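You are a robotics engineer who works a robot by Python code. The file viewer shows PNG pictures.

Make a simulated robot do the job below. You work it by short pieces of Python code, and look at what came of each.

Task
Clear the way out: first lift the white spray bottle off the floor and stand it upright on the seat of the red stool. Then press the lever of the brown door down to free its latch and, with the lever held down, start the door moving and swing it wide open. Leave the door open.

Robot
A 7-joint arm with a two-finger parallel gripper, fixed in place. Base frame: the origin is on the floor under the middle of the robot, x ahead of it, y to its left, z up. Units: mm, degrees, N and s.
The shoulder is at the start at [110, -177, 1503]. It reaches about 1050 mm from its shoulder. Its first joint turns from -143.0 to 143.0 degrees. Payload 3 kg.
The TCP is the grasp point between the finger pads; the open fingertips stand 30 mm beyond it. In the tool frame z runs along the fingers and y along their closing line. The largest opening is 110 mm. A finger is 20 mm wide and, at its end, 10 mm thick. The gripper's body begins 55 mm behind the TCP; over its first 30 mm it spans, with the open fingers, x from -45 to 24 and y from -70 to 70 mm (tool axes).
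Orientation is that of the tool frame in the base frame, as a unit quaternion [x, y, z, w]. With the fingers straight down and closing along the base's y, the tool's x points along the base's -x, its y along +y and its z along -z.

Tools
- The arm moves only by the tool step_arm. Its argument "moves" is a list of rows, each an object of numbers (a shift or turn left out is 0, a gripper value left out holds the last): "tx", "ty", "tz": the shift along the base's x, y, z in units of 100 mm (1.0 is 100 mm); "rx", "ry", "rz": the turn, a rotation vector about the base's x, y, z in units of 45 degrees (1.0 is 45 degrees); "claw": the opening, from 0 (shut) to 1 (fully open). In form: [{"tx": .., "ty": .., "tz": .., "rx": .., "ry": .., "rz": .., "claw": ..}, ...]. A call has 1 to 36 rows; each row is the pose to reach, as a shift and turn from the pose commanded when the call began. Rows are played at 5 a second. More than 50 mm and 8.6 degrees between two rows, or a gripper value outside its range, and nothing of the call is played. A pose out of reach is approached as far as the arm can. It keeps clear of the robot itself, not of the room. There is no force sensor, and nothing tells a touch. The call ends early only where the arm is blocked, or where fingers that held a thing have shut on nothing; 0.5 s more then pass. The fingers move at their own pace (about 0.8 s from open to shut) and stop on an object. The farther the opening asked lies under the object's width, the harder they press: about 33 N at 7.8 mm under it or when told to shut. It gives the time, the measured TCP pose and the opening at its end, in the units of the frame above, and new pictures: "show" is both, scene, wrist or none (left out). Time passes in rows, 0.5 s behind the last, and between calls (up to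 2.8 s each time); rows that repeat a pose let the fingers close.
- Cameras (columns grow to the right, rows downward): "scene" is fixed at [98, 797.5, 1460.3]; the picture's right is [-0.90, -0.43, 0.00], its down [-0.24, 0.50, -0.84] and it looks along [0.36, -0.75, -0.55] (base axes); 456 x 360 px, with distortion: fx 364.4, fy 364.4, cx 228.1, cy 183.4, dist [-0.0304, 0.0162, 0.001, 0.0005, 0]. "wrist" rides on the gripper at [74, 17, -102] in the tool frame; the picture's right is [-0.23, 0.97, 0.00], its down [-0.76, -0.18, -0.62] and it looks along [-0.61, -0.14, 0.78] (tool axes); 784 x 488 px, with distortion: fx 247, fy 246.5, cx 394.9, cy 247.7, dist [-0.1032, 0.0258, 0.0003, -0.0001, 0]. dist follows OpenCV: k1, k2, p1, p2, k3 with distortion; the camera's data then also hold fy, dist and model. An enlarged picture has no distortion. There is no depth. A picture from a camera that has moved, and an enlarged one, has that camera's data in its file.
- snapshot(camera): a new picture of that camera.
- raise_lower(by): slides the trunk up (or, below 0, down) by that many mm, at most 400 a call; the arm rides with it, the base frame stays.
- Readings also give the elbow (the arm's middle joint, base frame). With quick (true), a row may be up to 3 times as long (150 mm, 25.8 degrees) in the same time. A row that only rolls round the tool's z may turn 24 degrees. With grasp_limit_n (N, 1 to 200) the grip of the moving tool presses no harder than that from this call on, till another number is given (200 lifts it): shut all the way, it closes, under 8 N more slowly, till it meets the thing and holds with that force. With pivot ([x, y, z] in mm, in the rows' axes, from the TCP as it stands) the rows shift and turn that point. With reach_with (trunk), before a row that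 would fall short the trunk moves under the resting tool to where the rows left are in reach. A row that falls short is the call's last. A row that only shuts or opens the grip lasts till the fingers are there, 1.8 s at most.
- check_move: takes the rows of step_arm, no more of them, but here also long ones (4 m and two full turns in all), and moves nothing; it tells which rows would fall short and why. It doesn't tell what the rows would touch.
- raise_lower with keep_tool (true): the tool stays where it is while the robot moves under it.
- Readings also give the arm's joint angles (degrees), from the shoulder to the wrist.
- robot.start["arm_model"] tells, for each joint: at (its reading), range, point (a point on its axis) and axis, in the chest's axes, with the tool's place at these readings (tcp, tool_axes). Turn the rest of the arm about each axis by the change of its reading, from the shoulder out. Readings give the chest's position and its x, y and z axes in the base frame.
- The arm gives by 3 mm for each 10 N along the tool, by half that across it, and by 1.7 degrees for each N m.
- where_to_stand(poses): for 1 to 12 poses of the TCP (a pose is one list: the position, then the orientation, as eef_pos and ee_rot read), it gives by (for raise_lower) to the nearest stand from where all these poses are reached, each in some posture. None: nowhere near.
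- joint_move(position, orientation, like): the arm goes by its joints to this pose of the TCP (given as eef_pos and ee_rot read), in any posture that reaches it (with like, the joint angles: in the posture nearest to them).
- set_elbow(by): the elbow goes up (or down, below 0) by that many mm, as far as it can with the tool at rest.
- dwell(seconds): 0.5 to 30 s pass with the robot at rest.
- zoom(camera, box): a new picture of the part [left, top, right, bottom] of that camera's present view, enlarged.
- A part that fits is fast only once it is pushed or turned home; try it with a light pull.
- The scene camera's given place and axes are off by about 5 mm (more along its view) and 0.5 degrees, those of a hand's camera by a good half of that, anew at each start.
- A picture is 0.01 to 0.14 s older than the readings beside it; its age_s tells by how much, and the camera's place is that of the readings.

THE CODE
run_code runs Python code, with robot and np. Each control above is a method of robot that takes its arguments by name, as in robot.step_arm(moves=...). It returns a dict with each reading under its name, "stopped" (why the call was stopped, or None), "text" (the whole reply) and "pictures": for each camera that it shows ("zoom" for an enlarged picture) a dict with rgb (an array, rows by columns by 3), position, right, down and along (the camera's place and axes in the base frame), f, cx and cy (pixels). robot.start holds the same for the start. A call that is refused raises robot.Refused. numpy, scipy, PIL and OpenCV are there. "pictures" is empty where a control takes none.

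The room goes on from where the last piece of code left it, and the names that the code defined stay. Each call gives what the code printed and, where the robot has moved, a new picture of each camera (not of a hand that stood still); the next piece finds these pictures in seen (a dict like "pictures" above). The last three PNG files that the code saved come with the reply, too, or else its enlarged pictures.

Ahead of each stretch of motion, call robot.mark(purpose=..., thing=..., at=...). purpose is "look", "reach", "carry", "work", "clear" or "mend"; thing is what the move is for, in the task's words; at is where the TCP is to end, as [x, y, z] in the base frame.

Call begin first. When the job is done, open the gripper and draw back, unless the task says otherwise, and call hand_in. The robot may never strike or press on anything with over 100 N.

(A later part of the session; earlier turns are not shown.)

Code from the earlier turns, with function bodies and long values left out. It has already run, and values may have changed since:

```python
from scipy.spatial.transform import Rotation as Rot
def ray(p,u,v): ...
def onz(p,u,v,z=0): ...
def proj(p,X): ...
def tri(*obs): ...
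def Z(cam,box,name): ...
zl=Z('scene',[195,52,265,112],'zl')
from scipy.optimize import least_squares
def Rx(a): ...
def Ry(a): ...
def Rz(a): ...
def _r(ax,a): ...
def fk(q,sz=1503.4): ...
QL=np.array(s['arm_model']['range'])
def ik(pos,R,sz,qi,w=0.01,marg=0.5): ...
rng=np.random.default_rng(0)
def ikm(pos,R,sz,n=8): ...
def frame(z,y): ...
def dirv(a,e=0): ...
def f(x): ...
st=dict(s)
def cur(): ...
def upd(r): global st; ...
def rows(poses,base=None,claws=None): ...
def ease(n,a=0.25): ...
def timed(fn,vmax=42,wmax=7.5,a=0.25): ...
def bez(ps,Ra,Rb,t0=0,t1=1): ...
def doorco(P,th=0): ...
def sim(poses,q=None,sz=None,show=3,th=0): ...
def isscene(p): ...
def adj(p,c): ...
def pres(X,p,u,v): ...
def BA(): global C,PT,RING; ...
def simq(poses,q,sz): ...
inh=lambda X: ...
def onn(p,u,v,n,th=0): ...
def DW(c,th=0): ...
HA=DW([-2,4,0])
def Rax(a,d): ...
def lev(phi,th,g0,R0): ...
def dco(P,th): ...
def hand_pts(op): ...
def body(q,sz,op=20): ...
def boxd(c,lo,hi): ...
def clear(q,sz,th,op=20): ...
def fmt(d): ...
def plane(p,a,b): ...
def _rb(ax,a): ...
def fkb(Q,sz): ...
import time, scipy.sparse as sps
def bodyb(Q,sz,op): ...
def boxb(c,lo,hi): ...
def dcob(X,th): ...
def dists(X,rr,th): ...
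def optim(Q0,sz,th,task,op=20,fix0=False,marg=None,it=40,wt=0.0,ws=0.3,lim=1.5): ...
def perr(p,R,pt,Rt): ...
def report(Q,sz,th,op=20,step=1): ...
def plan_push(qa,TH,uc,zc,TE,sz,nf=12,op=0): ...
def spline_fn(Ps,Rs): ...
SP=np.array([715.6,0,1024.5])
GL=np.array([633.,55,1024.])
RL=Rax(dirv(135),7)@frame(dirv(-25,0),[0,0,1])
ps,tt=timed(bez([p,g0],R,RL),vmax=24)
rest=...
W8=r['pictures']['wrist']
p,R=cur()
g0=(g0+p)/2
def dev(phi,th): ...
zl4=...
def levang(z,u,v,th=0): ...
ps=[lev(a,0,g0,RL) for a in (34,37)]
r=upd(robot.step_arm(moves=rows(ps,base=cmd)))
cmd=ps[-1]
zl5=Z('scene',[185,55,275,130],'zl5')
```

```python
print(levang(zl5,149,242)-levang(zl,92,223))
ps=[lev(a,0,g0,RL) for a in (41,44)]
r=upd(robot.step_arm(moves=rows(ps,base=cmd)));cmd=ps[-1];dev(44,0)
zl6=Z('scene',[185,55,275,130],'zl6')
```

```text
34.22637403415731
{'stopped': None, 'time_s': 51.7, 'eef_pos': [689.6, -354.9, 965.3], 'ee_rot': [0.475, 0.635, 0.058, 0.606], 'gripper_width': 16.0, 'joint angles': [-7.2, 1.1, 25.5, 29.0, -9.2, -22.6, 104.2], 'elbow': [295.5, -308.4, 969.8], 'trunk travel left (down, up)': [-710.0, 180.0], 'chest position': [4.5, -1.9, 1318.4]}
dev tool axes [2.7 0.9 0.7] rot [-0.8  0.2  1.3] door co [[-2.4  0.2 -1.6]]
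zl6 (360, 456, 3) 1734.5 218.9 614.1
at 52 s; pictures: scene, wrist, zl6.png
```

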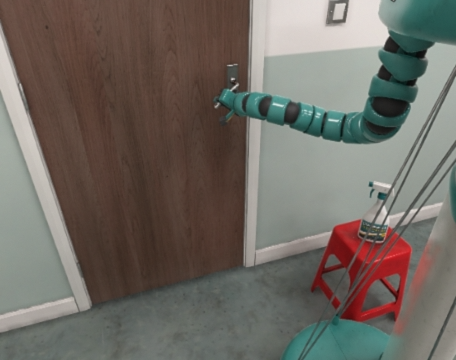

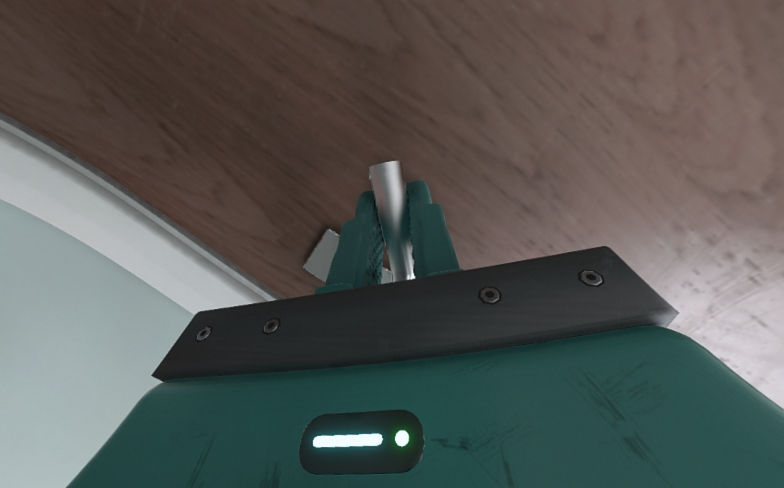

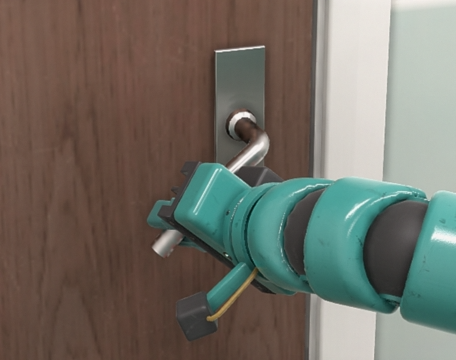

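```python
print(levang(zl6,158,252)-levang(zl,92,223))
ps=[lev(44,t,g0,RL) for t in (0.25,0.6,1.0)]
robot.mark(purpose='work',thing='brown door',at=lev(44,35,g0,RL)[0].round().tolist())
r=upd(robot.step_arm(moves=rows(ps,base=cmd)));cmd=ps[-1];dev(44,1)
zl7=Z('scene',[185,55,275,130],'zl7')
for TH in (35,37,39,41,44):
    rest=[lev(44,t,g0,RL) for t in np.linspace(2,TH,20)]+[lev(a,TH,g0,RL) for a in (33,22,11,2)]
    rest+=[(rest[-1][0]-d*rest[-1][1][:,2],rest[-1][1]) for d in (25,55)]
    print(TH,robot.check_move(moves=rows(rest,base=cmd))['text'][:200])
```

```text
39.915130102117594
{'stopped': None, 'time_s': 52.6, 'eef_pos': [681.8, -345.8, 965.7], 'ee_rot': [0.479, 0.632, 0.051, 0.607], 'gripper_width': 16.1, 'joint angles': [-8.0, 0.7, 25.4, 29.6, -10.9, -23.7, 104.8], 'elbow': [293.5, -301.7, 970.1], 'trunk travel left (down, up)': [-710.0, 180.0], 'chest position': [4.6, -1.6, 1318.3]}
dev tool axes [2.5 1.1 0.1] rot [-0.9  0.1  1. ] door co [[-2.3  0.7 -1.2]]
zl7 (360, 456, 3) 1734.5 218.9 614.1
35 every row is in reach
37 would fall short: row 20, 21, 22, 25, 26 (row 20: joint 6 at its end (1 is at the shoulder); short by 13.0 mm and 1.0 degrees; another posture of the arm reaches the last pose; with reach_with the rob
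39 would fall short: row 19, 20, 21, 22, 23, 24, 25, 26 (row 19: joint 6 at its end (1 is at the shoulder); short by 14.0 mm and 1.0 degrees; another posture of the arm reaches the last pose; with reach_
41 would fall short: row 18, 19, 20, 21, 22, 23, 24, 25, 26 (row 18: joint 6 at its end (1 is at the shoulder); short by 13.0 mm and 1.0 degrees; another posture of the arm reaches the last pose; with re
44 would fall short: row 17, 18, 19, 20, 21, 22, 23, 24, 25, 26 (row 17: joint 6 at its end (1 is at the shoulder); short by 19.0 mm and 2.0 degrees; no clear posture reaches the last pose from here; it
at 53 s; pictures: scene, wrist, zl7.png
```

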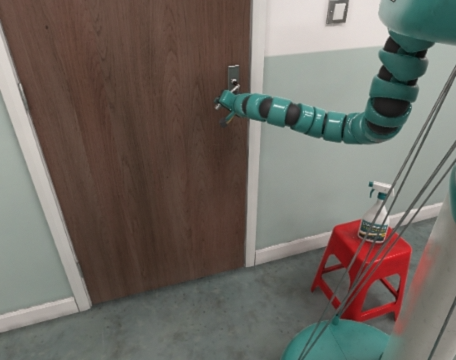

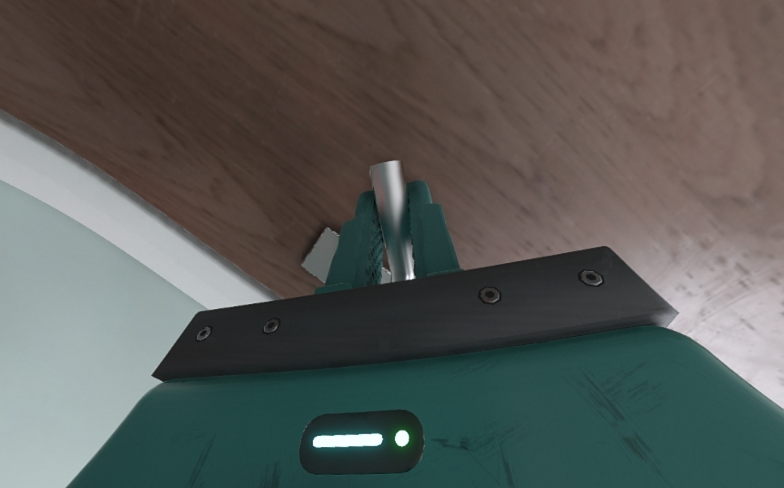

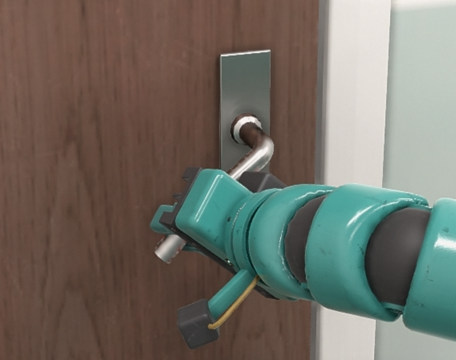

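```python
qn=np.array(st['joint angles']);sz=1403
ths=np.arange(1,35,3);Q,E=simq([lev(44,t,g0,RL) for t in ths],qn,sz)
P,Rr,X,rr=bodyb(Q,sz,16);D=dists(X,rr,ths)
for i,t in enumerate(ths):
    out=[];pt,Rt=lev(44,t,g0,RL)
    for q3 in (-30,-10,10,25,35):
        f=lambda x:np.r_[perr(fk(x,sz)[0][-1],fk(x,sz)[1],pt,Rt),x[2]-q3]
        r_=least_squares(f,Q[i],bounds=(QL[:,0],QL[:,1]),max_nfev=40)
        _,_,X1,_=bodyb(r_.x[None],sz,16);out.append((round(r_.x[2]),round(dists(X1,rr,[t])['door'][0,:27].min())))
    print(t,Q[i].round(),E[i].round(1),D['door'][i,:27].min().round(),D['pole'][i].min().round(),out)
```

```text
1 [ -8.   1.  25.  29. -10. -24. 104.] 0.0 139.0 36.0 [(-30, 139), (-10, 139), (10, 139), (25, 139), (35, 139)]
4 [-12.  -0.  25.  31. -15. -27. 106.] 0.0 139.0 33.0 [(-30, 139), (-10, 139), (10, 139), (25, 139), (35, 139)]
7 [-17.  -1.  24.  32. -21. -30. 108.] 0.0 139.0 32.0 [(-30, 139), (-10, 139), (10, 139), (25, 139), (35, 139)]
10 [-23.  -1.  23.  32. -26. -34. 110.] 0.0 139.0 32.0 [(-30, 139), (-10, 139), (10, 139), (25, 139), (35, 139)]
13 [-31.  -1.  23.  32. -30. -37. 111.] 0.0 139.0 33.0 [(-30, 139), (-10, 139), (10, 139), (25, 139), (34, 139)]
16 [-39.  -1.  19.  32. -41. -38. 109.] 0.0 139.0 34.0 [(-30, 139), (-10, 139), (10, 139), (21, 139), (22, 137)]
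19 [-45.   1.  13.  30. -57. -38. 104.] 0.0 139.0 32.0 [(-30, 139), (-10, 139), (10, 139), (14, 138), (15, 137)]
22 [-49.   2.   8.  29. -68. -38. 103.] 0.0 139.0 29.0 [(-30, 139), (-10, 139), (9, 139), (9, 138), (10, 137)]
25 [-51.   4.   4.  27. -78. -38. 104.] 0.0 139.0 22.0 [(-30, 139), (-10, 139), (5, 139), (5, 138), (6, 137)]
28 [-51.   6.  -1.  25. -87. -38. 107.] 0.0 139.0 8.0 [(-30, 139), (-10, 139), (1, 139), (1, 137), (1, 136)]
31 [-48.   8.  -6.  22. -96. -38. 112.] 0.0 139.0 -1.0 [(-30, 139), (-10, 139), (-4, 138), (-4, 136), (-3, 135)]
34 [ -38.   10.  -16.   18. -109.  -38.  120.] 0.1 139.0 2.0 [(-30, 139), (-13, 139), (-11, 135), (-10, 133), (-9, 132)]
at 53 s; pictures: none, as the robot has not moved
```

```python
TH=34
pull=[lev(44,t,g0,RL) for t in (10,20,28,TH)];upl=[lev(a,TH,g0,RL) for a in (22,2)]
Qa,E=simq(pull+upl,qn,sz);print(Qa[-1],E)
def plan_push(qa,TH,uc,zc,TE,sz,nf=18,via=None,q5e=-75,lim=2):
    ths=np.r_[[TH]*nf,np.linspace(TH,TE,11)];N=len(ths)
    K=np.array([qa,[-64,9,-2,21,-101,-38,150],[-82,-3,12,28,-69,-38,150],[-64,-14,21,33,-61,-32,160],[-24,-16,30,31,-63,-18,165],[6,-7,26,27,-46,12,165],[-32,-5,12,26,-68,7,165],[-52,17,2,6,q5e,4,165]],float)
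    ki=[0,3,7,10,13,nf,nf+4,N-1]
    Q0=np.stack([np.interp(np.arange(N),ki,K[:,j]) for j in range(7)],1)
    idx=np.arange(N);m=(idx>=nf)[:,None];fing=((np.arange(53)>=27)&(np.arange(53)<35))[None]
    Pa,Ra=fk(qa,sz)
    def task(p,R,Q):
        c=dcob((p+22*R[:,:,2])[:,None],ths)[:,0]
        return np.c_[5*m*(c-[uc,-56,zc]),1.5*(idx==2)[:,None]*perr(p,R,Pa[-1]-50*Ra[:,2],Ra)]
    md=np.where(m&fing,-5,np.where((idx==nf-1)[:,None]&fing,25,45));md[:2]=15
    return optim(Q0,sz,ths,task,op=10,fix0=True,marg=dict(door=md,lev=np.where(idx<3,-50,45)[:,None],pole=5,wall=60),it=120,wt=0.3,lim=lim)+(ths,)
for uc,zc,TE in ((730,870,86),(730,900,87)):
    Q,c,ths=plan_push(Qa[-1],TH,uc,zc,TE,sz);print(uc,zc,c);report(Q,sz,ths,10)
    P,Rr=fkb(Q,sz);tail=list(zip(P[1:,-1],Rr[1:]))
    print(robot.check_move(moves=rows(pull+upl+tail,base=cmd))['text'][:260])
```

```text
[ -42.8    9.9  -11.8   19.1 -113.7  -36.   154.6] [0.  0.1 0.1 0.2 0.  0. ]
730 870 14108.400641370483
0 34 [ 557.    2. 1021.] az -59 el -3 [ -43.   10.  -12.   19. -114.  -36.  155.] door=28 lev=-21 wall=454 pole=3 bot=472
1 34 [ 547.   25. 1027.] az -60 el -3 [ -39.   11.  -16.   18. -120.  -37.  157.] door=51 lev=-15 wall=478 pole=3 bot=482
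2 34 [ 540.   44. 1016.] az -58 el -4 [ -39.   11.  -17.   17. -120.  -37.  160.] door=71 lev=-7 wall=498 pole=-0 bot=484
3 34 [552.  58. 966.] az -54 el -7 [ -47.   11.  -11.   16. -105.  -37.  163.] door=84 lev=34 wall=511 pole=2 bot=484
4 34 [560.  57. 926.] az -49 el -12 [-59.   9.  -2.  18. -85. -37. 162.] door=82 lev=56 wall=510 pole=-2 bot=462
5 34 [546.  49. 892.] az -41 el -16 [-68.   6.   5.  22. -68. -37. 160.] door=78 lev=53 wall=505 pole=3 bot=417
6 34 [520.  37. 862.] az -31 el -21 [-71.   2.   8.  26. -57. -37. 160.] door=74 lev=65 wall=500 pole=21 bot=360
7 34 [486.  23. 835.] az -21 el -25 [-73.  -3.  10.  29. -48. -37. 162.] door=70 lev=82 wall=474 pole=21 bot=310
8 34 [448.   7. 812.] az -11 el -29 [-73.  -7.  11.  32. -42. -35. 165.] door=54 lev=116 wall=440 pole=4 bot=273
9 34 [410. -14. 791.] az -1 el -32 [-72. -10.  11.  34. -39. -32. 169.] door=42 lev=147 wall=414 pole=2 bot=240
10 34 [378. -41. 775.] az 8 el -34 [-70. -14.  10.  35. -40. -28. 170.] door=39 lev=179 wall=404 pole=7 bot=224
11 34 [356. -81. 761.] az 13 el -34 [-58. -17.  11.  35. -39. -22. 170.] door=36 lev=207 wall=419 pole=26 bot=216
12 34 [ 353. -116.  753.] az 16 el -32 [-36. -18.  16.  34. -38. -15. 170.] door=44 lev=224 wall=417 pole=38 bot=219
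13 34 [ 364. -148.  748.] az 16 el -28 [-12. -17.  22.  32. -37.  -8. 170.] door=41 lev=228 wall=388 pole=28 bot=229
14 34 [ 391. -173.  755.] az 19 el -24 [  2. -15.  25.  30. -33.  -2. 168.] door=39 lev=214 wall=351 pole=3 bot=224
15 34 [ 425. -182.  776.] az 23 el -20 [  6. -13.  27.  29. -26.   2. 165.] door=43 lev=186 wall=318 pole=-2 bot=209
16 34 [ 452. -181.  807.] az 27 el -14 [  7. -12.  29.  28. -20.   5. 163.] door=44 lev=151 wall=297 pole=-2 bot=206
17 34 [ 466. -168.  843.] az 32 el -9 [  8. -11.  30.  29. -16.   7. 163.] door=33 lev=120 wall=293 pole=-1 bot=212
18 34 [ 466. -139.  871.] az 36 el -4 [  8. -10.  29.  29. -17.   8. 164.] door=3 lev=96 wall=311 pole=-1 bot=219
19 39 [452. -76. 871.] az 40 el -2 [ -2. -11.  24.  30. -23.   6. 162.] door=4 lev=94 wall=364 pole=10 bot=217
20 44 [444. -10. 870.] az 43 el -1 [-16. -11.  17.  30. -32.   4. 161.] door=4 lev=93 wall=417 pole=28 bot=217
21 50 [441.  55. 870.] az 45 el 0 [-31. -10.  11.  30. -40.   2. 161.] door=4 lev=92 wall=461 pole=38 bot=229
22 55 [445. 122. 870.] az 47 el 0 [-42.  -8.   6.  29. -47.  -0. 161.] door=4 lev=88 wall=484 pole=38 bot=246
23 60 [454. 187. 870.] az 48 el 0 [-50.  -5.   4.  27. -52.  -1. 161.] door=5 lev=85 wall=500 pole=27 bot=276
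24 65 [469. 252. 870.] az 49 el -1 [-54.  -1.   2.  24. -55.  -2. 162.] door=5 lev=81 wall=513 pole=12 bot=317
25 70 [490. 315. 871.] az 49 el -2 [-57.   2.   2.  21. -57.  -3. 163.] door=6 lev=76 wall=517 pole=5 bot=361
26 76 [517. 376. 872.] az 50 el -5 [-58.   6.   1.  18. -59.  -3. 164.] door=6 lev=71 wall=517 pole=5 bot=418
27 81 [549. 435. 873.] az 51 el -9 [-58.  11.   1.  13. -60.  -2. 165.] door=4 lev=63 wall=517 pole=11 bot=478
28 86 [586. 490. 876.] az 53 el -16 [-57.  18.   1.   5. -62.  -1. 167.] door=3 lev=51 wall=517 pole=19 bot=548
would fall short: row 14 (row 14: the arm would meet the robot's body; short by 12.0 mm and 3.0 degrees; another posture of the arm reaches the last pose; with reach_with the robot looks for a place from which the rows are in reach)
730 900 13907.014015317274
0 34 [ 557.    2. 1021.] az -59 el -3 [ -43.   10.  -12.   19. -114.  -36.  155.] door=28 lev=-21 wall=454 pole=3 bot=472
1 34 [ 547.   24. 1025.] az -60 el -3 [ -39.   11.  -16.   18. -120.  -37.  157.] door=50 lev=-17 wall=477 pole=2 bot=482
2 34 [ 540.   47. 1020.] az -58 el -3 [ -39.   11.  -18.   17. -121.  -37.  160.] door=75 lev=-3 wall=501 pole=0 bot=485
3 34 [552.  80. 990.] az -52 el -5 [ -48.   12.  -11.   16. -107.  -37.  163.] door=106 lev=31 wall=517 pole=3 bot=493
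4 34 [567.  85. 964.] az -45 el -6 [-60.  10.  -2.  18. -91. -36. 161.] door=109 lev=50 wall=517 pole=-3 bot=473
5 34 [563.  76. 939.] az -34 el -7 [-69.   6.   5.  21. -76. -34. 159.] door=104 lev=63 wall=517 pole=2 bot=423
6 34 [543.  65. 917.] az -23 el -8 [-71.   2.   7.  25. -69. -33. 158.] door=100 lev=48 wall=513 pole=17 bot=363
7 34 [516.  51. 898.] az -11 el -9 [-70.  -2.   7.  28. -66. -30. 157.] door=92 lev=43 wall=489 pole=14 bot=310
8 34 [485.  33. 885.] az 1 el -11 [-66.  -6.   5.  31. -64. -25. 156.] door=65 lev=54 wall=472 pole=4 bot=270
9 34 [451.  12. 875.] az 11 el -11 [-60. -10.   3.  33. -62. -19. 155.] door=44 lev=80 wall=475 pole=3 bot=240
10 34 [416. -12. 866.] az 21 el -11 [-49. -14.   1.  34. -59. -12. 151.] door=39 lev=111 wall=472 pole=13 bot=237
11 34 [388. -36. 854.] az 27 el -9 [-30. -16.   3.  34. -46.  -4. 143.] door=47 lev=144 wall=459 pole=25 bot=243
12 34 [363. -61. 842.] az 30 el -6 [-11. -17.  11.  32. -28.   3. 134.] door=42 lev=177 wall=449 pole=25 bot=247
13 34 [354. -96. 833.] az 33 el -2 [  1. -16.  19.  30.  -8.   9. 127.] door=43 lev=191 wall=426 pole=4 bot=224
14 34 [ 362. -137.  835.] az 35 el 1 [  3. -15.  26.  27.   7.  13. 124.] door=44 lev=190 wall=389 pole=2 bot=188
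15 34 [ 382. -173.  846.] az 37 el 3 [  2. -14.  30.  26.  15.  15. 127.] door=41 lev=172 wall=345 pole=3 bot=167
16 34 [ 416. -188.  865.] az 39 el 4 [  2. -13.  33.  25.  16.  16. 133.] door=41 lev=142 wall=308 pole=4 bot=171
17 34 [ 449. -176.  884.] az 41 el 4 [  1. -11.  34.  25.  14.  15. 139.] door=34 lev=112 wall=290 pole=7 bot=189
18 34 [ 468. -141.  898.] az 44 el 4 [ -1. -10.  33.  26.   9.  13. 144.] door=3 lev=81 wall=298 pole=10 bot=210
19 39 [454. -77. 898.] az 47 el 4 [ -6. -10.  29.  28.   2.  10. 145.] door=4 lev=76 wall=350 pole=15 bot=216
20 45 [446. -10. 898.] az 50 el 4 [-16. -10.  24.  29.  -5.   7. 145.] door=4 lev=72 wall=393 pole=27 bot=214
21 50 [444.  58. 899.] az 53 el 4 [-29.  -9.  18.  29. -11.   4. 145.] door=4 lev=69 wall=423 pole=38 bot=223
22 55 [447. 125. 899.] az 54 el 3 [-41.  -7.  14.  29. -16.   1. 145.] door=4 lev=64 wall=437 pole=38 bot=237
23 60 [457. 192. 899.] az 55 el 3 [-50.  -5.  11.  27. -19.  -0. 144.] door=5 lev=59 wall=456 pole=38 bot=267
24 66 [473. 258. 899.] az 56 el 2 [-56.  -1.   9.  25. -20.  -1. 143.] door=5 lev=55 wall=478 pole=37 bot=310
25 71 [495. 322. 900.] az 56 el 1 [-59.   3.   7.  22. -19.  -1. 140.] door=5 lev=51 wall=503 pole=24 bot=358
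26 76 [523. 384. 900.] az 56 el -1 [-61.   7.   6.  17. -18.  -1. 137.] door=6 lev=48 wall=517 pole=12 bot=419
27 82 [556. 443. 901.] az 56 el -3 [-60.  12.   4.  12. -15.   1. 131.] door=5 lev=43 wall=517 pole=10 bot=484
28 87 [594. 498. 903.] az 56 el -8 [-57.  19.   2.   3. -12.   5. 123.] door=5 lev=36 wall=517 pole=20 bot=554
would fall short: row 20 (row 20: the arm would meet the robot's body; short by 38.0 mm and 4.0 degrees; another posture of the arm reaches the last pose; with reach_with the robot looks for a place from which the rows are in reach)
at 53 s; pictures: scene, wrist
```

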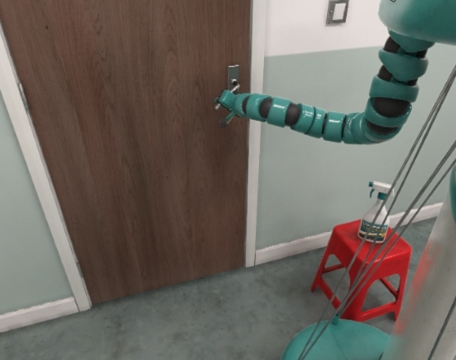

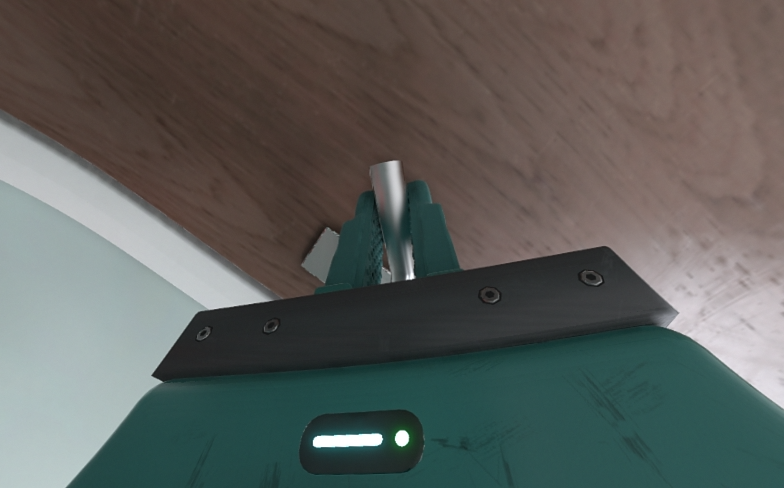

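```python
Qplan=Q.copy()
e=ease(20,0.35)
ps=[lev(44-1*min(1,5*x),1+(TH-1)*x,g0,RL) for x in e]
upl=[lev(a,TH,g0,RL) for a in (39,32,24,16,9,4,2)]
c=robot.check_move(moves=rows(ps+upl,base=cmd))['text'];print(c)
if 'every row' in c:
    robot.mark(purpose='work',thing='brown door',at=ps[-1][0].round().tolist())
    r=upd(robot.step_arm(moves=rows(ps,base=cmd)));cmd=ps[-1];dev(43,TH)
```

```text
every row is in reach
{'stopped': None, 'time_s': 57.0, 'eef_pos': [538.5, -2.5, 968.3], 'ee_rot': [0.641, 0.466, -0.121, 0.598], 'gripper_width': 16.0, 'joint angles': [-42.3, 10.1, -12.7, 19.1, -105.2, -38.9, 119.8], 'elbow': [258.6, 101.5, 971.5], 'trunk travel left (down, up)': [-710.0, 180.0], 'chest position': [3.0, -0.7, 1317.9]}
dev tool axes [1.2 2.7 1.8] rot [-0.5 -0.   0.7] door co [[-3.2 -1.3  0.4]]
at 57 s; pictures: scene, wrist
```

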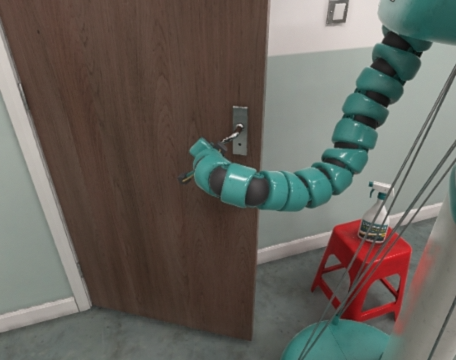

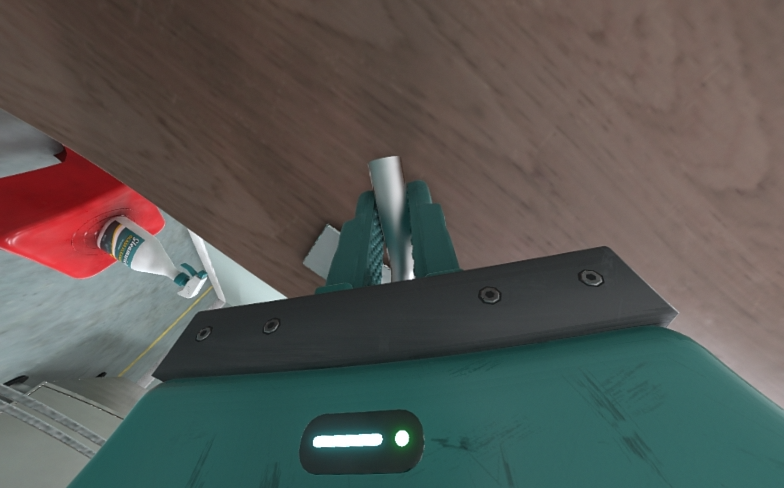

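```python
upl=[lev(a,TH,g0,RL) for a in (39,32,24,16,9,5,3)]
robot.mark(purpose='clear',thing='lever of the brown door',at=upl[-1][0].round().tolist())
mv=rows(upl,base=cmd);mv.append(dict(mv[-1],claw=0.45))
r=upd(robot.step_arm(moves=mv,show='scene'));cmd=upl[-1];dev(3,TH)
zd8=Z('scene',[205,295,295,360],'zd8')
```

```text
{'stopped': None, 'time_s': 59.8, 'eef_pos': [555.9, 0.1, 1019.6], 'ee_rot': [0.685, 0.253, 0.127, 0.672], 'gripper_width': 49.5, 'joint angles': [-47.0, 9.8, -8.8, 19.8, -109.0, -36.5, 151.6], 'elbow': [261.8, 93.5, 963.7], 'trunk travel left (down, up)': [-710.0, 180.0], 'chest position': [0.1, -0.8, 1318.8]}
dev tool axes [-2.4 -0.   1.3] rot [ 0.3  0.3 -0.2] door co [[ 1.8 -2.1  0.3]]
zd8 (360, 456, 3) 1835.2 117.0 -548.9
at 60 s; pictures: scene, wrist, zd8.png
```

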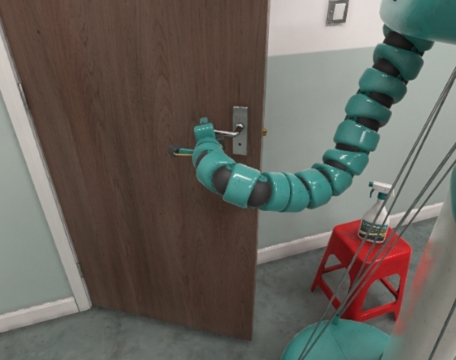

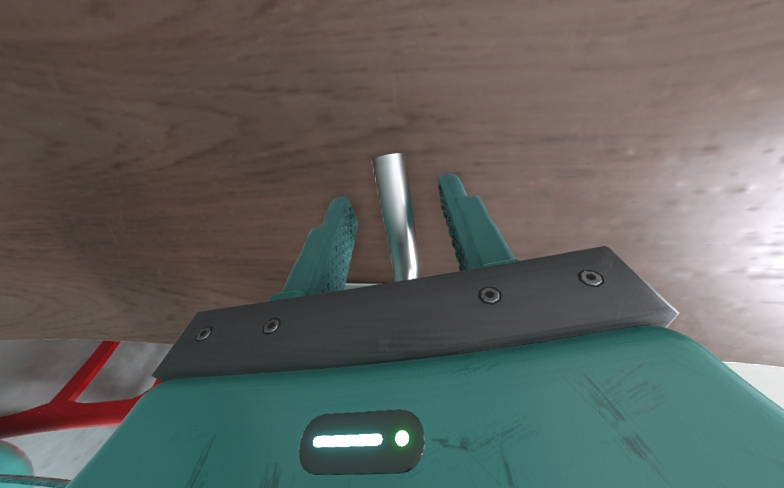

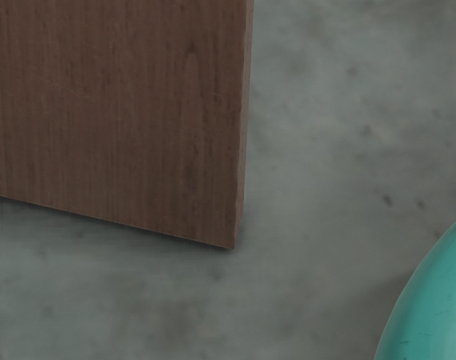

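```python
a,b=onz(adj(zd8,C),234,248,15),onz(adj(zd8,C),242,217,15);print(a,b,dco([a,b],TH))
p,R=cur();qa=np.array(st['joint angles'])
def plan2(uc,zc,TE,mp,lim,nf=18,Q0=None,wt=0.35):
    ths=np.r_[[TH]*nf,np.linspace(TH,TE,11)];N=len(ths);idx=np.arange(N)
    K=np.array([qa,[-40,11,-17,17,-118,-37,158],[-72,0,9,27,-55,-36,155],[-70,-12,10,33,-40,-28,160],[-12,-16,22,31,-37,-8,160],[8,-10,29,29,-17,8,155],[-42,-8,6,29,-47,0,155],[-57,18,1,5,-62,-1,160]],float)
    Q0=np.stack([np.interp(idx,[0,2,7,10,13,nf,nf+4,N-1],K[:,j]) for j in range(7)],1)
    m=(idx>=nf)[:,None];fing=((np.arange(53)>=27)&(np.arange(53)<35))[None]
    Pa,Ra=fk(qa,sz)
    def task(p,R,Q):
        c=dcob((p+22*R[:,:,2])[:,None],ths)[:,0]
        return np.c_[5*m*(c-[uc,-56,zc]),3*(idx==2)[:,None]*(p-(Pa[-1]-62*Ra[:,2])),3*(idx==1)[:,None]*(p-(Pa[-1]-30*Ra[:,2])),5*np.maximum(0,Q[:,6]-160)]
    md=np.where(m&fing,-5,np.where((idx==nf-1)[:,None]&fing,25,45));md[:2]=15
    mpp=np.where(idx<4,0,mp)[:,None]*np.ones((1,53));mpp[:,[0,1,14]]=0
    return optim(Q0,sz,ths,task,op=10,fix0=True,marg=dict(door=md,lev=np.where(idx<3,-50,45)[:,None],pole=mpp,wall=60),it=150,wt=wt,lim=lim)+(ths,)
cands={}
for key in [(735,860,86,15,2),(735,860,86,30,2),(720,870,86,30,2),(735,830,84,30,2),(735,890,87,30,2),(700,860,86,30,2)]:
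    Q,c,ths=plan2(*key);P,Rr=fkb(Q,sz);P=P[:,-1];P[0]=p;Rr[0]=R
    ps,tt=timed(spline_fn(P[:18],Rr[:18]),vmax=40)
    cands[key]=(Q,ths,P,Rr,ps,tt)
    tail=list(zip(P[18::2],Rr[18::2]))
    print(key,round(c),len(ps),P[:,2].min().round(),robot.check_move(moves=rows((ps+tail)[-36:]))['text'][:200])
```

```text
[429.9 -90.5  15. ] [ 435.2 -120.9   15. ] [[776.4 -10.5  15. ]
 [777.  -41.3  15. ]]
(735, 860, 86, 15, 2) 18285 25 799.0 would fall short: row 13 (row 13: the arm would meet the robot's body; short by 10.0 mm and 2.0 degrees; another posture of the arm reaches the last pose; with reach_with the robot looks for a place f
(735, 860, 86, 30, 2) 21471 28 780.0 would fall short: row 16 (row 16: the arm would meet the robot's body; short by 20.0 mm and 3.0 degrees; another posture of the arm reaches the last pose; with reach_with the robot looks for a place f
(720, 870, 86, 30, 2) 21332 28 777.0 would fall short: row 16 (row 16: the arm would meet the robot's body; short by 30.0 mm and 5.0 degrees; another posture of the arm reaches the last pose; with reach_with the robot looks for a place f
(735, 830, 84, 30, 2) 20316 27 761.0 would fall short: row 16 (row 16: the arm would meet the robot's body; short by 40.0 mm and 6.0 degrees; another posture of the arm reaches the last pose; with reach_with the robot looks for a place f
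(735, 890, 87, 30, 2) 22139 28 799.0 would fall short: row 16 (row 16: the arm would meet the robot's body; short by 25.0 mm and 4.0 degrees; another posture of the arm reaches the last pose; with reach_with the robot looks for a place f
(700, 860, 86, 30, 2) 21181 29 763.0 would fall short: row 16 (row 16: the arm would meet the robot's body; short by 17.0 mm and 3.0 degrees; another posture of the arm reaches the last pose; with reach_with the robot looks for a place f
at 60 s; pictures: scene, wrist
```

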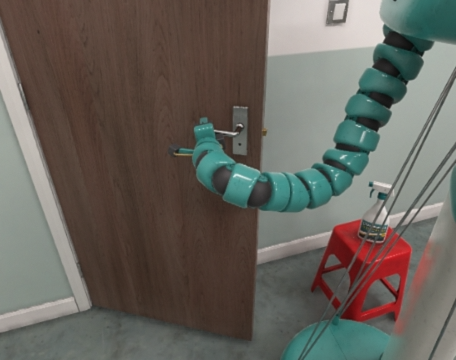

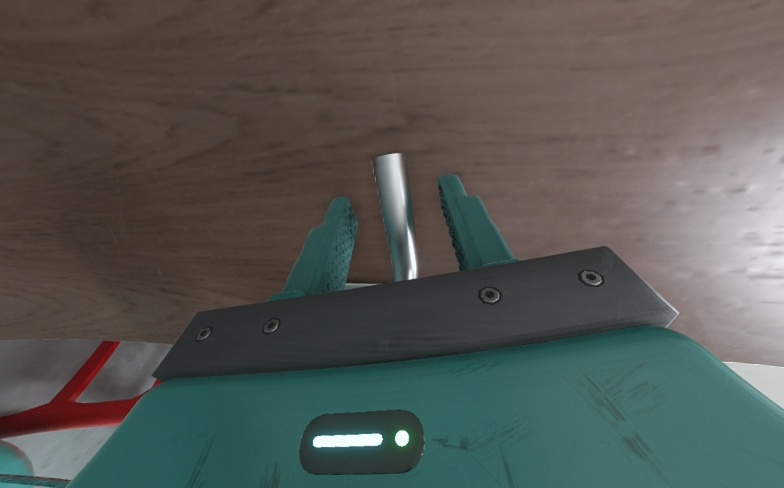

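```python
Q,ths,P,Rr,ps,tt=cands[(735,860,86,15,2)]
report(Q,sz,ths,10)
Qs,E=simq(ps,qa,sz);print(E.round());report(Qs,sz,TH,10)
```

```text
0 34 [ 555.    2. 1021.] az -59 el -4 [ -47.   10.   -9.   20. -109.  -36.  152.] door=28 lev=-22 wall=454 pole=2 bot=468
1 34 [ 539.   28. 1023.] az -59 el -10 [ -43.   11.  -15.   20. -114.  -37.  150.] door=55 lev=-22 wall=482 pole=-4 bot=484
2 34 [ 527.   56. 1024.] az -56 el -17 [ -41.   11.  -20.   19. -116.  -37.  148.] door=85 lev=7 wall=511 pole=-10 bot=490
3 34 [ 545.   85. 1007.] az -52 el -23 [ -44.   12.  -17.   19. -105.  -37.  147.] door=111 lev=34 wall=517 pole=0 bot=499
4 34 [573.  98. 982.] az -46 el -28 [-50.  12.  -9.  20. -86. -37. 145.] door=119 lev=52 wall=517 pole=8 bot=500
5 34 [583.  97. 954.] az -38 el -32 [-58.  10.  -1.  23. -66. -37. 144.] door=119 lev=57 wall=517 pole=7 bot=470
6 34 [568.  92. 923.] az -27 el -33 [-62.   6.   5.  27. -51. -37. 146.] door=119 lev=44 wall=517 pole=10 bot=420
7 34 [539.  82. 894.] az -15 el -33 [-63.   2.   7.  30. -44. -35. 149.] door=108 lev=43 wall=510 pole=24 bot=365
8 34 [503.  67. 870.] az -4 el -31 [-62.  -2.   7.  32. -41. -32. 151.] door=89 lev=44 wall=490 pole=27 bot=311
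9 34 [465.  47. 851.] az 7 el -29 [-60.  -7.   6.  34. -40. -27. 154.] door=66 lev=76 wall=476 pole=16 bot=273
10 34 [428.  20. 835.] az 17 el -26 [-56. -11.   5.  35. -39. -21. 155.] door=39 lev=105 wall=474 pole=11 bot=240
11 34 [394. -15. 822.] az 24 el -22 [-46. -14.   4.  35. -36. -13. 153.] door=39 lev=143 wall=461 pole=23 bot=235
12 34 [369. -49. 809.] az 29 el -18 [-26. -16.   8.  33. -24.  -5. 145.] door=43 lev=180 wall=443 pole=36 bot=234
13 34 [354. -84. 800.] az 31 el -13 [ -8. -17.  17.  31.  -6.   3. 136.] door=40 lev=210 wall=423 pole=21 bot=233
14 34 [ 357. -125.  799.] az 33 el -8 [ -3. -16.  24.  28.  11.   8. 130.] door=44 lev=219 wall=391 pole=11 bot=202
15 34 [ 374. -163.  809.] az 34 el -5 [ -3. -16.  29.  26.  22.  11. 130.] door=41 lev=210 wall=350 pole=12 bot=175
16 34 [ 405. -183.  826.] az 35 el -3 [ -5. -15.  32.  25.  27.  13. 133.] door=38 lev=181 wall=313 pole=14 bot=170
17 34 [ 440. -174.  845.] az 37 el -2 [ -5. -13.  33.  25.  27.  12. 138.] door=30 lev=143 wall=293 pole=14 bot=184
18 34 [ 461. -141.  860.] az 39 el -1 [ -7. -12.  32.  26.  22.  10. 141.] door=1 lev=113 wall=301 pole=16 bot=204
19 39 [448. -77. 860.] az 42 el -1 [-12. -12.  27.  28.  15.   7. 140.] door=2 lev=107 wall=353 pole=23 bot=212
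20 44 [440. -11. 861.] az 45 el -1 [-21. -11.  21.  29.   7.   4. 140.] door=3 lev=101 wall=407 pole=35 bot=210
21 50 [437.  55. 861.] az 48 el -2 [-33. -10.  15.  30.   0.   1. 138.] door=3 lev=95 wall=440 pole=38 bot=221
22 55 [441. 122. 861.] az 50 el -3 [-43.  -8.  11.  29.  -4.  -1. 137.] door=4 lev=89 wall=457 pole=38 bot=237
23 60 [450. 188. 862.] az 52 el -5 [-50.  -5.   8.  27.  -7.  -3. 136.] door=5 lev=84 wall=473 pole=38 bot=266
24 65 [466. 253. 862.] az 53 el -6 [-55.  -2.   6.  25.  -7.  -4. 134.] door=6 lev=80 wall=492 pole=38 bot=309
25 70 [487. 316. 863.] az 54 el -7 [-58.   2.   5.  22.  -6.  -4. 131.] door=6 lev=76 wall=511 pole=24 bot=354
26 76 [514. 378. 864.] az 55 el -9 [-59.   6.   4.  18.  -4.  -4. 126.] door=5 lev=73 wall=517 pole=12 bot=413
27 81 [546. 437. 864.] az 55 el -11 [-57.  11.   2.  13.  -3.  -2. 121.] door=4 lev=70 wall=517 pole=13 bot=478
28 86 [583. 492. 866.] az 55 el -14 [-55.  18.   0.   3.  -2.   2. 118.] door=4 lev=65 wall=517 pole=22 bot=551
[0. 0. 0. 0. 0. 0. 0. 0. 0. 0. 0. 0. 0. 0. 0. 0. 0. 0. 0. 0. 0. 0. 0. 0.
 0.]
0 34 [ 552.    7. 1020.] az -59 el -5 [ -47.   10.   -9.   20. -109.  -37.  151.] door=33 lev=-23 wall=459 pole=2 bot=471
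1 34 [ 546.   17. 1022.] az -59 el -8 [ -48.   10.  -10.   20. -108.  -37.  149.] door=44 lev=-22 wall=470 pole=0 bot=477
2 34 [ 537.   32. 1024.] az -58 el -11 [ -49.   11.  -11.   20. -108.  -38.  147.] door=59 lev=-19 wall=486 pole=-3 bot=485
3 34 [ 528.   50. 1025.] az -57 el -15 [ -50.   11.  -12.   20. -107.  -38.  145.] door=79 lev=1 wall=505 pole=-6 bot=492
4 34 [ 533.   72. 1017.] az -54 el -20 [ -50.   12.  -13.   20. -103.  -38.  145.] door=101 lev=23 wall=517 pole=-5 bot=499
5 34 [555.  92. 999.] az -50 el -25 [-47.  12. -14.  20. -97. -37. 146.] door=116 lev=40 wall=517 pole=4 bot=502
6 34 [578.  98. 975.] az -44 el -29 [-44.  12. -14.  20. -91. -35. 145.] door=119 lev=58 wall=517 pole=7 bot=496
7 34 [583.  97. 950.] az -37 el -32 [-43.  10. -15.  22. -87. -33. 143.] door=119 lev=56 wall=517 pole=-6 bot=479
8 34 [571.  92. 927.] az -28 el -33 [-44.   7. -15.  25. -84. -30. 139.] door=118 lev=45 wall=517 pole=-33 bot=455
9 34 [551.  86. 905.] az -20 el -33 [-47.   5. -15.  27. -79. -27. 136.] door=113 lev=41 wall=517 pole=-60 bot=429
10 34 [527.  78. 885.] az -11 el -32 [-50.   1. -15.  29. -74. -25. 133.] door=102 lev=42 wall=517 pole=-79 bot=403
11 34 [500.  66. 869.] az -3 el -31 [-52.  -2. -15.  31. -67. -22. 131.] door=87 lev=46 wall=517 pole=-89 bot=375
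12 34 [472.  51. 854.] az 5 el -29 [-54.  -5. -14.  33. -59. -20. 130.] door=70 lev=69 wall=504 pole=-81 bot=340
13 34 [443.  32. 841.] az 13 el -27 [-55.  -9. -13.  34. -50. -17. 130.] door=50 lev=93 wall=491 pole=-52 bot=311
14 34 [415.   8. 830.] az 20 el -25 [-51. -12.  -9.  35. -39. -13. 130.] door=33 lev=119 wall=475 pole=-18 bot=277
15 34 [390. -20. 820.] az 25 el -22 [-41. -15.  -2.  35. -27. -10. 132.] door=43 lev=149 wall=458 pole=11 bot=255
16 34 [368. -50. 809.] az 29 el -18 [-24. -16.   8.  33. -19.  -4. 139.] door=43 lev=181 wall=443 pole=35 bot=236
17 34 [354. -84. 800.] az 31 el -13 [ -7. -17.  16.  31. -13.   3. 143.] door=40 lev=209 wall=423 pole=20 bot=234
18 34 [ 356. -122.  798.] az 32 el -9 [  3. -16.  22.  29.  -7.   8. 145.] door=44 lev=219 wall=393 pole=2 bot=208
19 34 [ 368. -154.  805.] az 34 el -6 [  6. -15.  26.  27.  -3.  11. 147.] door=41 lev=215 wall=362 pole=-4 bot=183
20 34 [ 386. -175.  815.] az 34 el -4 [  7. -14.  28.  26.  -1.  13. 150.] door=41 lev=200 wall=333 pole=-5 bot=171
21 34 [ 405. -183.  826.] az 35 el -3 [  7. -13.  29.  26.   1.  13. 152.] door=38 lev=181 wall=313 pole=-3 bot=170
22 34 [ 422. -181.  835.] az 36 el -2 [  5. -12.  30.  26.   1.  13. 154.] door=34 lev=164 wall=301 pole=-0 bot=174
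23 34 [ 433. -177.  842.] az 37 el -2 [  4. -12.  30.  26.   2.  12. 155.] door=32 lev=151 wall=296 pole=2 bot=178
24 34 [ 440. -174.  845.] az 37 el -2 [  4. -11.  30.  26.   2.  12. 155.] door=30 lev=143 wall=293 pole=3 bot=181
at 60 s; pictures: none, as the robot has not moved
```

```python
def DWt(c,th): return HA+Rz(-th)@(DW(c)-HA)
def ori(az,el,ro): return frame(dirv(az,el),[0,0,1])@Rz(ro)
def tipose(c,az,el,ro,th=TH):
    Rt=ori(az,el,ro);return DWt(c,th)-25*Rt[:,2],Rt
def handclear(poses,th,op):
    hp=hand_pts(op);X=np.array([a+hp[:,:3]@b.T for a,b in poses]);D=dists(X,hp[:,3],np.broadcast_to(th,(len(X),)))
    return {k:v.min(1) for k,v in D.items()}
ro0=np.degrees(Rot.from_matrix(ori(-59,-4,0).T@R).as_rotvec()[2]);print(ro0,dco(p+25*R[:,2],TH))
def mk(x):
    a2,a3,a4,a6,e2,e3,e6,z3,z4,rf=x
    W=[(p,R),tipose([643,95,1017],-56,-9,ro0),tipose([668,120,940],a2,e2,ro0+.2*rf),tipose([770,72,z3],a3,e3,ro0+.5*rf),tipose([828,-18,z4],a4,(2*e3+e6)/3,ro0+.7*rf),tipose([797,-88,(z4+860)/2],(a4+2*a6)/3,(e3+2*e6)/3,ro0+.9*rf),tipose([742,-76,860],a6,e6,ro0+rf)]
    ps,tt=timed(spline_fn(*zip(*W)),vmax=38)
    push=[tipose([738,-54,860],np.interp(t,[34,60,86],[a6,48,55]),np.interp(t,[34,60,86],[e6,-5,-14]),ro0+rf,t) for t in (36,45,55,65,75,85)]
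    return ps,tt,push
good=[];t0=time.time()
for i in range(400):
    x=rng.uniform([-52,-35,-10,20,-25,-35,-20,790,780,0],[-38,-5,20,36,0,0,0,880,860,45])
    ps,tt,push=mk(x)
    if len(ps)>26: continue
    hc=handclear(ps[6:],TH,14)
    if hc['door'].min()<24 or hc['lev'].min()<25: continue
    c=robot.check_move(moves=rows(ps+push))['text']
    print(x.round(),len(ps),hc['door'].min().round(),hc['lev'].min().round(),c[:95])
    if 'every row' in c: good.append(x)
    if time.time()-t0>50 or len(good)>=8: break
```

```text
] 22 25.0 72.0 would fall short: row 17, 18, 19, 20, 21, 22, 23, 28 (row 17: the arm would meet the robot's bo
[-50. -23.   1.  24.  -6. -14. -11. 842. 816.  15.] 20 24.0 87.0 would fall short: row 12, 13, 14, 15, 16, 17, 18, 19, 20, 26 (row 12: joint 7 at its end (1 is 
[-41. -19.   2.  27. -22.  -1.  -4. 809. 832.   5.] 22 24.0 61.0 would fall short: row 11, 12, 13, 14, 15, 16, 17, 18, 19, 20, 21, 22, 28 (row 11: joint 7 at it
[-51. -31.   7.  25.  -4. -14.  -3. 877. 789.  15.] 22 24.0 77.0 would fall short: row 13, 14, 15, 16, 17, 18, 19, 20, 21, 28 (row 13: joint 7 at its end (1 is 
[-47. -10.   2.  31. -14. -30. -10. 877. 800.   9.] 23 25.0 59.0 would fall short: row 12, 13, 14, 18, 19, 20, 21, 22, 23, 24, 29 (row 12: the arm would meet th
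[-49. -22.  -8.  33. -10.  -3.  -7. 833. 822.  20.] 22 24.0 83.0 would fall short: row 9, 10, 11, 12, 13, 14, 15, 16, 17, 18, 19, 20, 28 (row 9: joint 6, 7 at i
[-49. -15.  13.  31. -23. -25.  -6. 813. 857.  20.] 22 24.0 61.0 would fall short: row 15, 16, 17, 18, 19, 20, 21, 22, 28 (row 15: joint 4 at its end (1 is at t
[-41. -15.   5.  34. -14. -26.  -4. 841. 791.  15.] 21 25.0 65.0 would fall short: row 16, 17, 18, 19, 20, 21, 22, 27 (row 16: the arm would meet the robot's bo
[-39. -22.   3.  20. -14. -17.  -9. 876. 787.  14.] 21 24.0 66.0 would fall short: row 13, 14, 15, 16, 17, 18, 19, 20, 21, 27 (row 13: joint 7 at its end (1 is 
[-46. -10.  10.  33. -22. -23. -20. 873. 838.  16.] 21 26.0 52.0 would fall short: row 14, 15, 16, 17, 18, 19, 20, 21, 22, 23, 27 (row 14: joint 4 at its end (1
[-52. -32.  -6.  36.  -8. -13. -19. 829. 844.  20.] 23 26.0 75.0 would fall short: row 9, 10, 11, 12, 13, 14, 15, 16, 17, 18, 19, 20, 21, 22, 23, 24, 25, 29 (ro
[-50. -26.  20.  34. -21. -22. -12. 795. 819.   9.] 25 25.0 66.0 would fall short: row 19, 20, 21, 22, 23, 24, 25, 26, 31 (row 19: joint 7 at its end (1 is at t
[-41.  -8.   9.  24. -12. -20.  -2. 874. 823.  12.] 21 25.0 66.0 would fall short: row 14, 15, 16, 17, 18, 19, 20, 21, 27 (row 14: joint 7 at its end (1 is at t
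[-49. -29.   3.  32. -24. -10. -14. 823. 860.   8.] 22 24.0 64.0 would fall short: row 11, 12, 13, 14, 15, 16, 17, 18, 19, 20, 21, 22, 23, 28 (row 11: joint 7 a
[-41. -23.  16.  33. -20. -35.  -0. 879. 800.  11.] 22 26.0 47.0 would fall short: row 12, 13, 14, 15, 16, 17, 18, 19, 20, 21, 22, 23, 24, 25, 28 (row 12: joint
[-42. -24.  -4.  27. -15. -18.  -1. 847. 788.   6.] 21 24.0 68.0 would fall short: row 13, 14, 15, 16, 17, 18, 19, 20, 27 (row 13: joint 7 at its end (1 is at t
[-45. -32.   3.  35. -24.  -1. -18. 859. 790.  14.] 24 25.0 60.0 would fall short: row 11, 12, 13, 14, 15, 16, 17, 18, 19, 20, 21, 22, 23, 24, 25 (row 11: joint
[-42. -15.   1.  29. -18. -25.  -7. 828. 847.  10.] 21 25.0 64.0 would fall short: row 15, 16, 17, 18, 19, 20, 21, 22, 23, 27 (row 15: joint 4, 7 at its end (1 
[-48.  -9.   1.  36. -22.  -5.  -9. 838. 823.   8.] 23 25.0 67.0 would fall short: row 13, 14, 15, 16, 17, 18, 19, 20, 21, 29 (row 13: joint 7 at its end (1 is 
[-50. -28.  -5.  25. -18.  -8. -12. 858. 837.  15.] 20 25.0 74.0 would fall short: row 11, 12, 13, 14, 15, 16, 17, 18, 19, 20, 26 (row 11: joint 7 at its end (1
[-49. -33.  14.  23.  -1. -11. -13. 813. 815.   9.] 25 24.0 69.0 would fall short: row 9, 10, 11, 12, 13, 14, 15, 16, 17, 18, 19, 20, 21, 22, 23, 24, 25, 31 (ro
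[-45. -19.  -6.  34.  -9. -22. -12. 828. 813.   8.] 22 24.0 80.0 would fall short: row 16, 17, 18, 19, 20, 21, 22, 23, 28 (row 16: joint 7 at its end (1 is at t
[-40. -19.  16.  26.  -5. -16. -17. 808. 858.  14.] 23 25.0 74.0 would fall short: row 16, 17, 18, 19, 20, 21, 22, 23, 24, 25, 26, 27, 29 (row 16: joint 4, 7 at
[-51. -22.   7.  31. -25. -28. -20. 809. 831.  14.] 22 25.0 58.0 would fall short: row 15, 16, 17, 18, 19, 20, 21, 22, 23, 28 (row 15: joint 4 at its end (1 is 
[-43. -16.   9.  25. -24. -22.  -3. 837. 802.  10.] 21 25.0 50.0 would fall short: row 14, 15, 16 (row 14: joint 7 at its end (1 is at the shoulder); short by 1
[-45. -11.  -9.  21. -13.  -8.  -7. 848. 844.  10.] 21 25.0 76.0 would fall short: row 13, 14, 15, 16, 17, 18, 19, 20 (row 13: joint 7 at its end (1 is at the s
[-44. -32.  12.  35.  -7. -14. -14. 822. 782.  12.] 24 25.0 74.0 would fall short: row 11, 12, 13, 14, 15, 16, 17, 18, 19, 20, 21, 22, 23, 24, 30 (row 11: joint
[-43. -12.  14.  28. -21. -21.  -6. 857. 789.   5.] 21 24.0 54.0 would fall short: row 16, 27 (row 16: the arm would meet the robot's body; short by 35.0 mm and
[-45. -11.  13.  27.  -8. -14. -13. 806. 824.  15.] 22 25.0 77.0 would fall short: row 13, 14, 15, 16, 17, 18, 19, 20, 21, 22, 28 (row 13: joint 7 at its end (1
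[-51.  -8.  -6.  27. -11.  -1.  -6. 844. 831.  16.] 23 24.0 81.0 would fall short: row 11, 12, 13, 14, 15, 16, 17, 18, 19, 20, 21, 22, 29 (row 11: joint 7 at it
[-45. -18.   3.  26. -23.  -7.  -8. 839. 822.   7.] 21 24.0 62.0 would fall short: row 12, 13, 14, 15, 16, 17, 18, 19 (row 12: joint 7 at its end (1 is at the s
[-40. -15.   3.  26. -23.  -5.  -8. 859. 849.  16.] 21 24.0 55.0 would fall short: row 12, 13, 14, 15, 16, 17, 18, 19, 20, 21, 27 (row 12: joint 7 at its end (1
[-45. -13.  14.  30. -23. -26. -16. 795. 838.  15.] 22 26.0 58.0 would fall short: row 15, 16, 17, 18, 19, 20, 21, 22, 23, 28 (row 15: joint 4 at its end (1 is 
[-48.  -5. -10.  25.  -6. -24. -18. 849. 814.  12.] 24 25.0 75.0 would fall short: row 19, 20, 21, 22, 23, 24, 25, 30 (row 19: joint 4, 7 at its end (1 is at th
[-50.  -7.  11.  35.  -2. -26. -18. 872. 831.  13.] 23 25.0 79.0 would fall short: row 14, 15, 16, 17, 18, 19, 20, 21, 22, 23, 24, 25, 29 (row 14: joint 4 at it
[-42. -20.   9.  22. -20. -10.  -1. 822. 859.  10.] 22 25.0 63.0 would fall short: row 12, 13, 14, 15, 16, 17, 18, 19, 20, 21, 22, 23, 24, 28 (row 12: joint 7 a
[-49. -13.  -2.  35. -24. -15.  -4. 857. 857.  10.] 22 26.0 61.0 would fall short: row 15, 16, 17, 18, 19, 20, 21, 22, 23, 28 (row 15: joint 7 at its end (1 is 
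[-39. -29.   7.  27. -21.  -8.  -3. 868. 820.  13.] 22 25.0 59.0 would fall short: row 12, 13, 14, 15, 16, 17, 18, 19, 20, 21, 22, 23, 24, 28 (row 12: joint 7 a
[-47. -22.   7.  31. -12.  -5.  -8. 873. 849.  10.] 20 25.0 79.0 would fall short: row 12, 13, 14, 15, 16, 17, 18, 19, 20, 26 (row 12: joint 7 at its end (1 is 
[-39.  -9.   5.  34. -14. -30.  -3. 842. 796.  11.] 22 26.0 60.0 would fall short: row 11, 16, 17, 18, 19, 20, 21, 22, 23, 28 (row 11: the arm would meet the ro
[-46.  -6.  -3.  34. -10. -23. -18. 839. 851.  23.] 23 24.0 77.0 would fall short: row 16, 17, 18, 19, 20, 21, 22, 23, 24, 25, 29 (row 16: joint 4, 7 at its end
[-42. -16.  -0.  33. -11. -18. -16. 876. 791.  15.] 21 26.0 72.0 would fall short: row 13, 14, 15, 16, 17, 18, 19, 20, 21, 22, 27 (row 13: joint 7 at its end (1
[-49. -27.  20.  34. -11. -18. -16. 831. 837.  10.] 24 25.0 74.0 would fall short: row 18, 19, 20, 21, 22, 23, 24, 25, 26, 27, 28, 29, 30 (row 18: joint 4, 7 at
[-47. -25.  -8.  31. -19.  -3.  -0. 794. 845.  13.] 23 25.0 70.0 would fall short: row 10, 11, 12, 13, 14, 15, 16, 17, 18, 19, 20, 21, 22, 23, 24, 25, 29 (row 1
[-49. -20.   6.  23. -10. -13. -18. 864. 818.  16.] 20 24.0 83.0 would fall short: row 12, 13, 14, 15, 16, 17, 18, 19, 20, 21, 26 (row 12: joint 7 at its end (1
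[-40. -10.   9.  35.  -0. -35. -10. 806. 854.  11.] 24 25.0 67.0 would fall short: row 14, 15, 16, 17, 18, 19, 20, 21, 22, 23, 24, 25, 26, 30 (row 14: the arm w
[-42. -16.   2.  28.  -2. -12.  -4. 850. 785.   8.] 21 25.0 80.0 would fall short: row 13, 14, 15, 16, 17, 18, 19, 20 (row 13: joint 7 at its end (1 is at the s
[-51. -16.  12.  31. -22. -10.  -3. 847. 841.  18.] 22 24.0 67.0 would fall short: row 12, 13, 14, 15, 16, 17, 18, 19, 20, 21, 22, 23, 28 (row 12: joint 7 at it
[-48. -11.  11.  29. -20. -23. -16. 845. 846.  11.] 21 25.0 62.0 would fall short: row 14, 15, 16, 17, 18, 19, 20, 21, 22, 27 (row 14: joint 4 at its end (1 is 
[-52. -10.  19.  22. -23. -34.  -8. 826. 834.   8.] 23 24.0 57.0 would fall short: row 13, 14, 15, 16, 17, 18, 19, 20, 21, 22, 29 (row 13: the arm would meet th
at 60 s; pictures: scene, wrist
```

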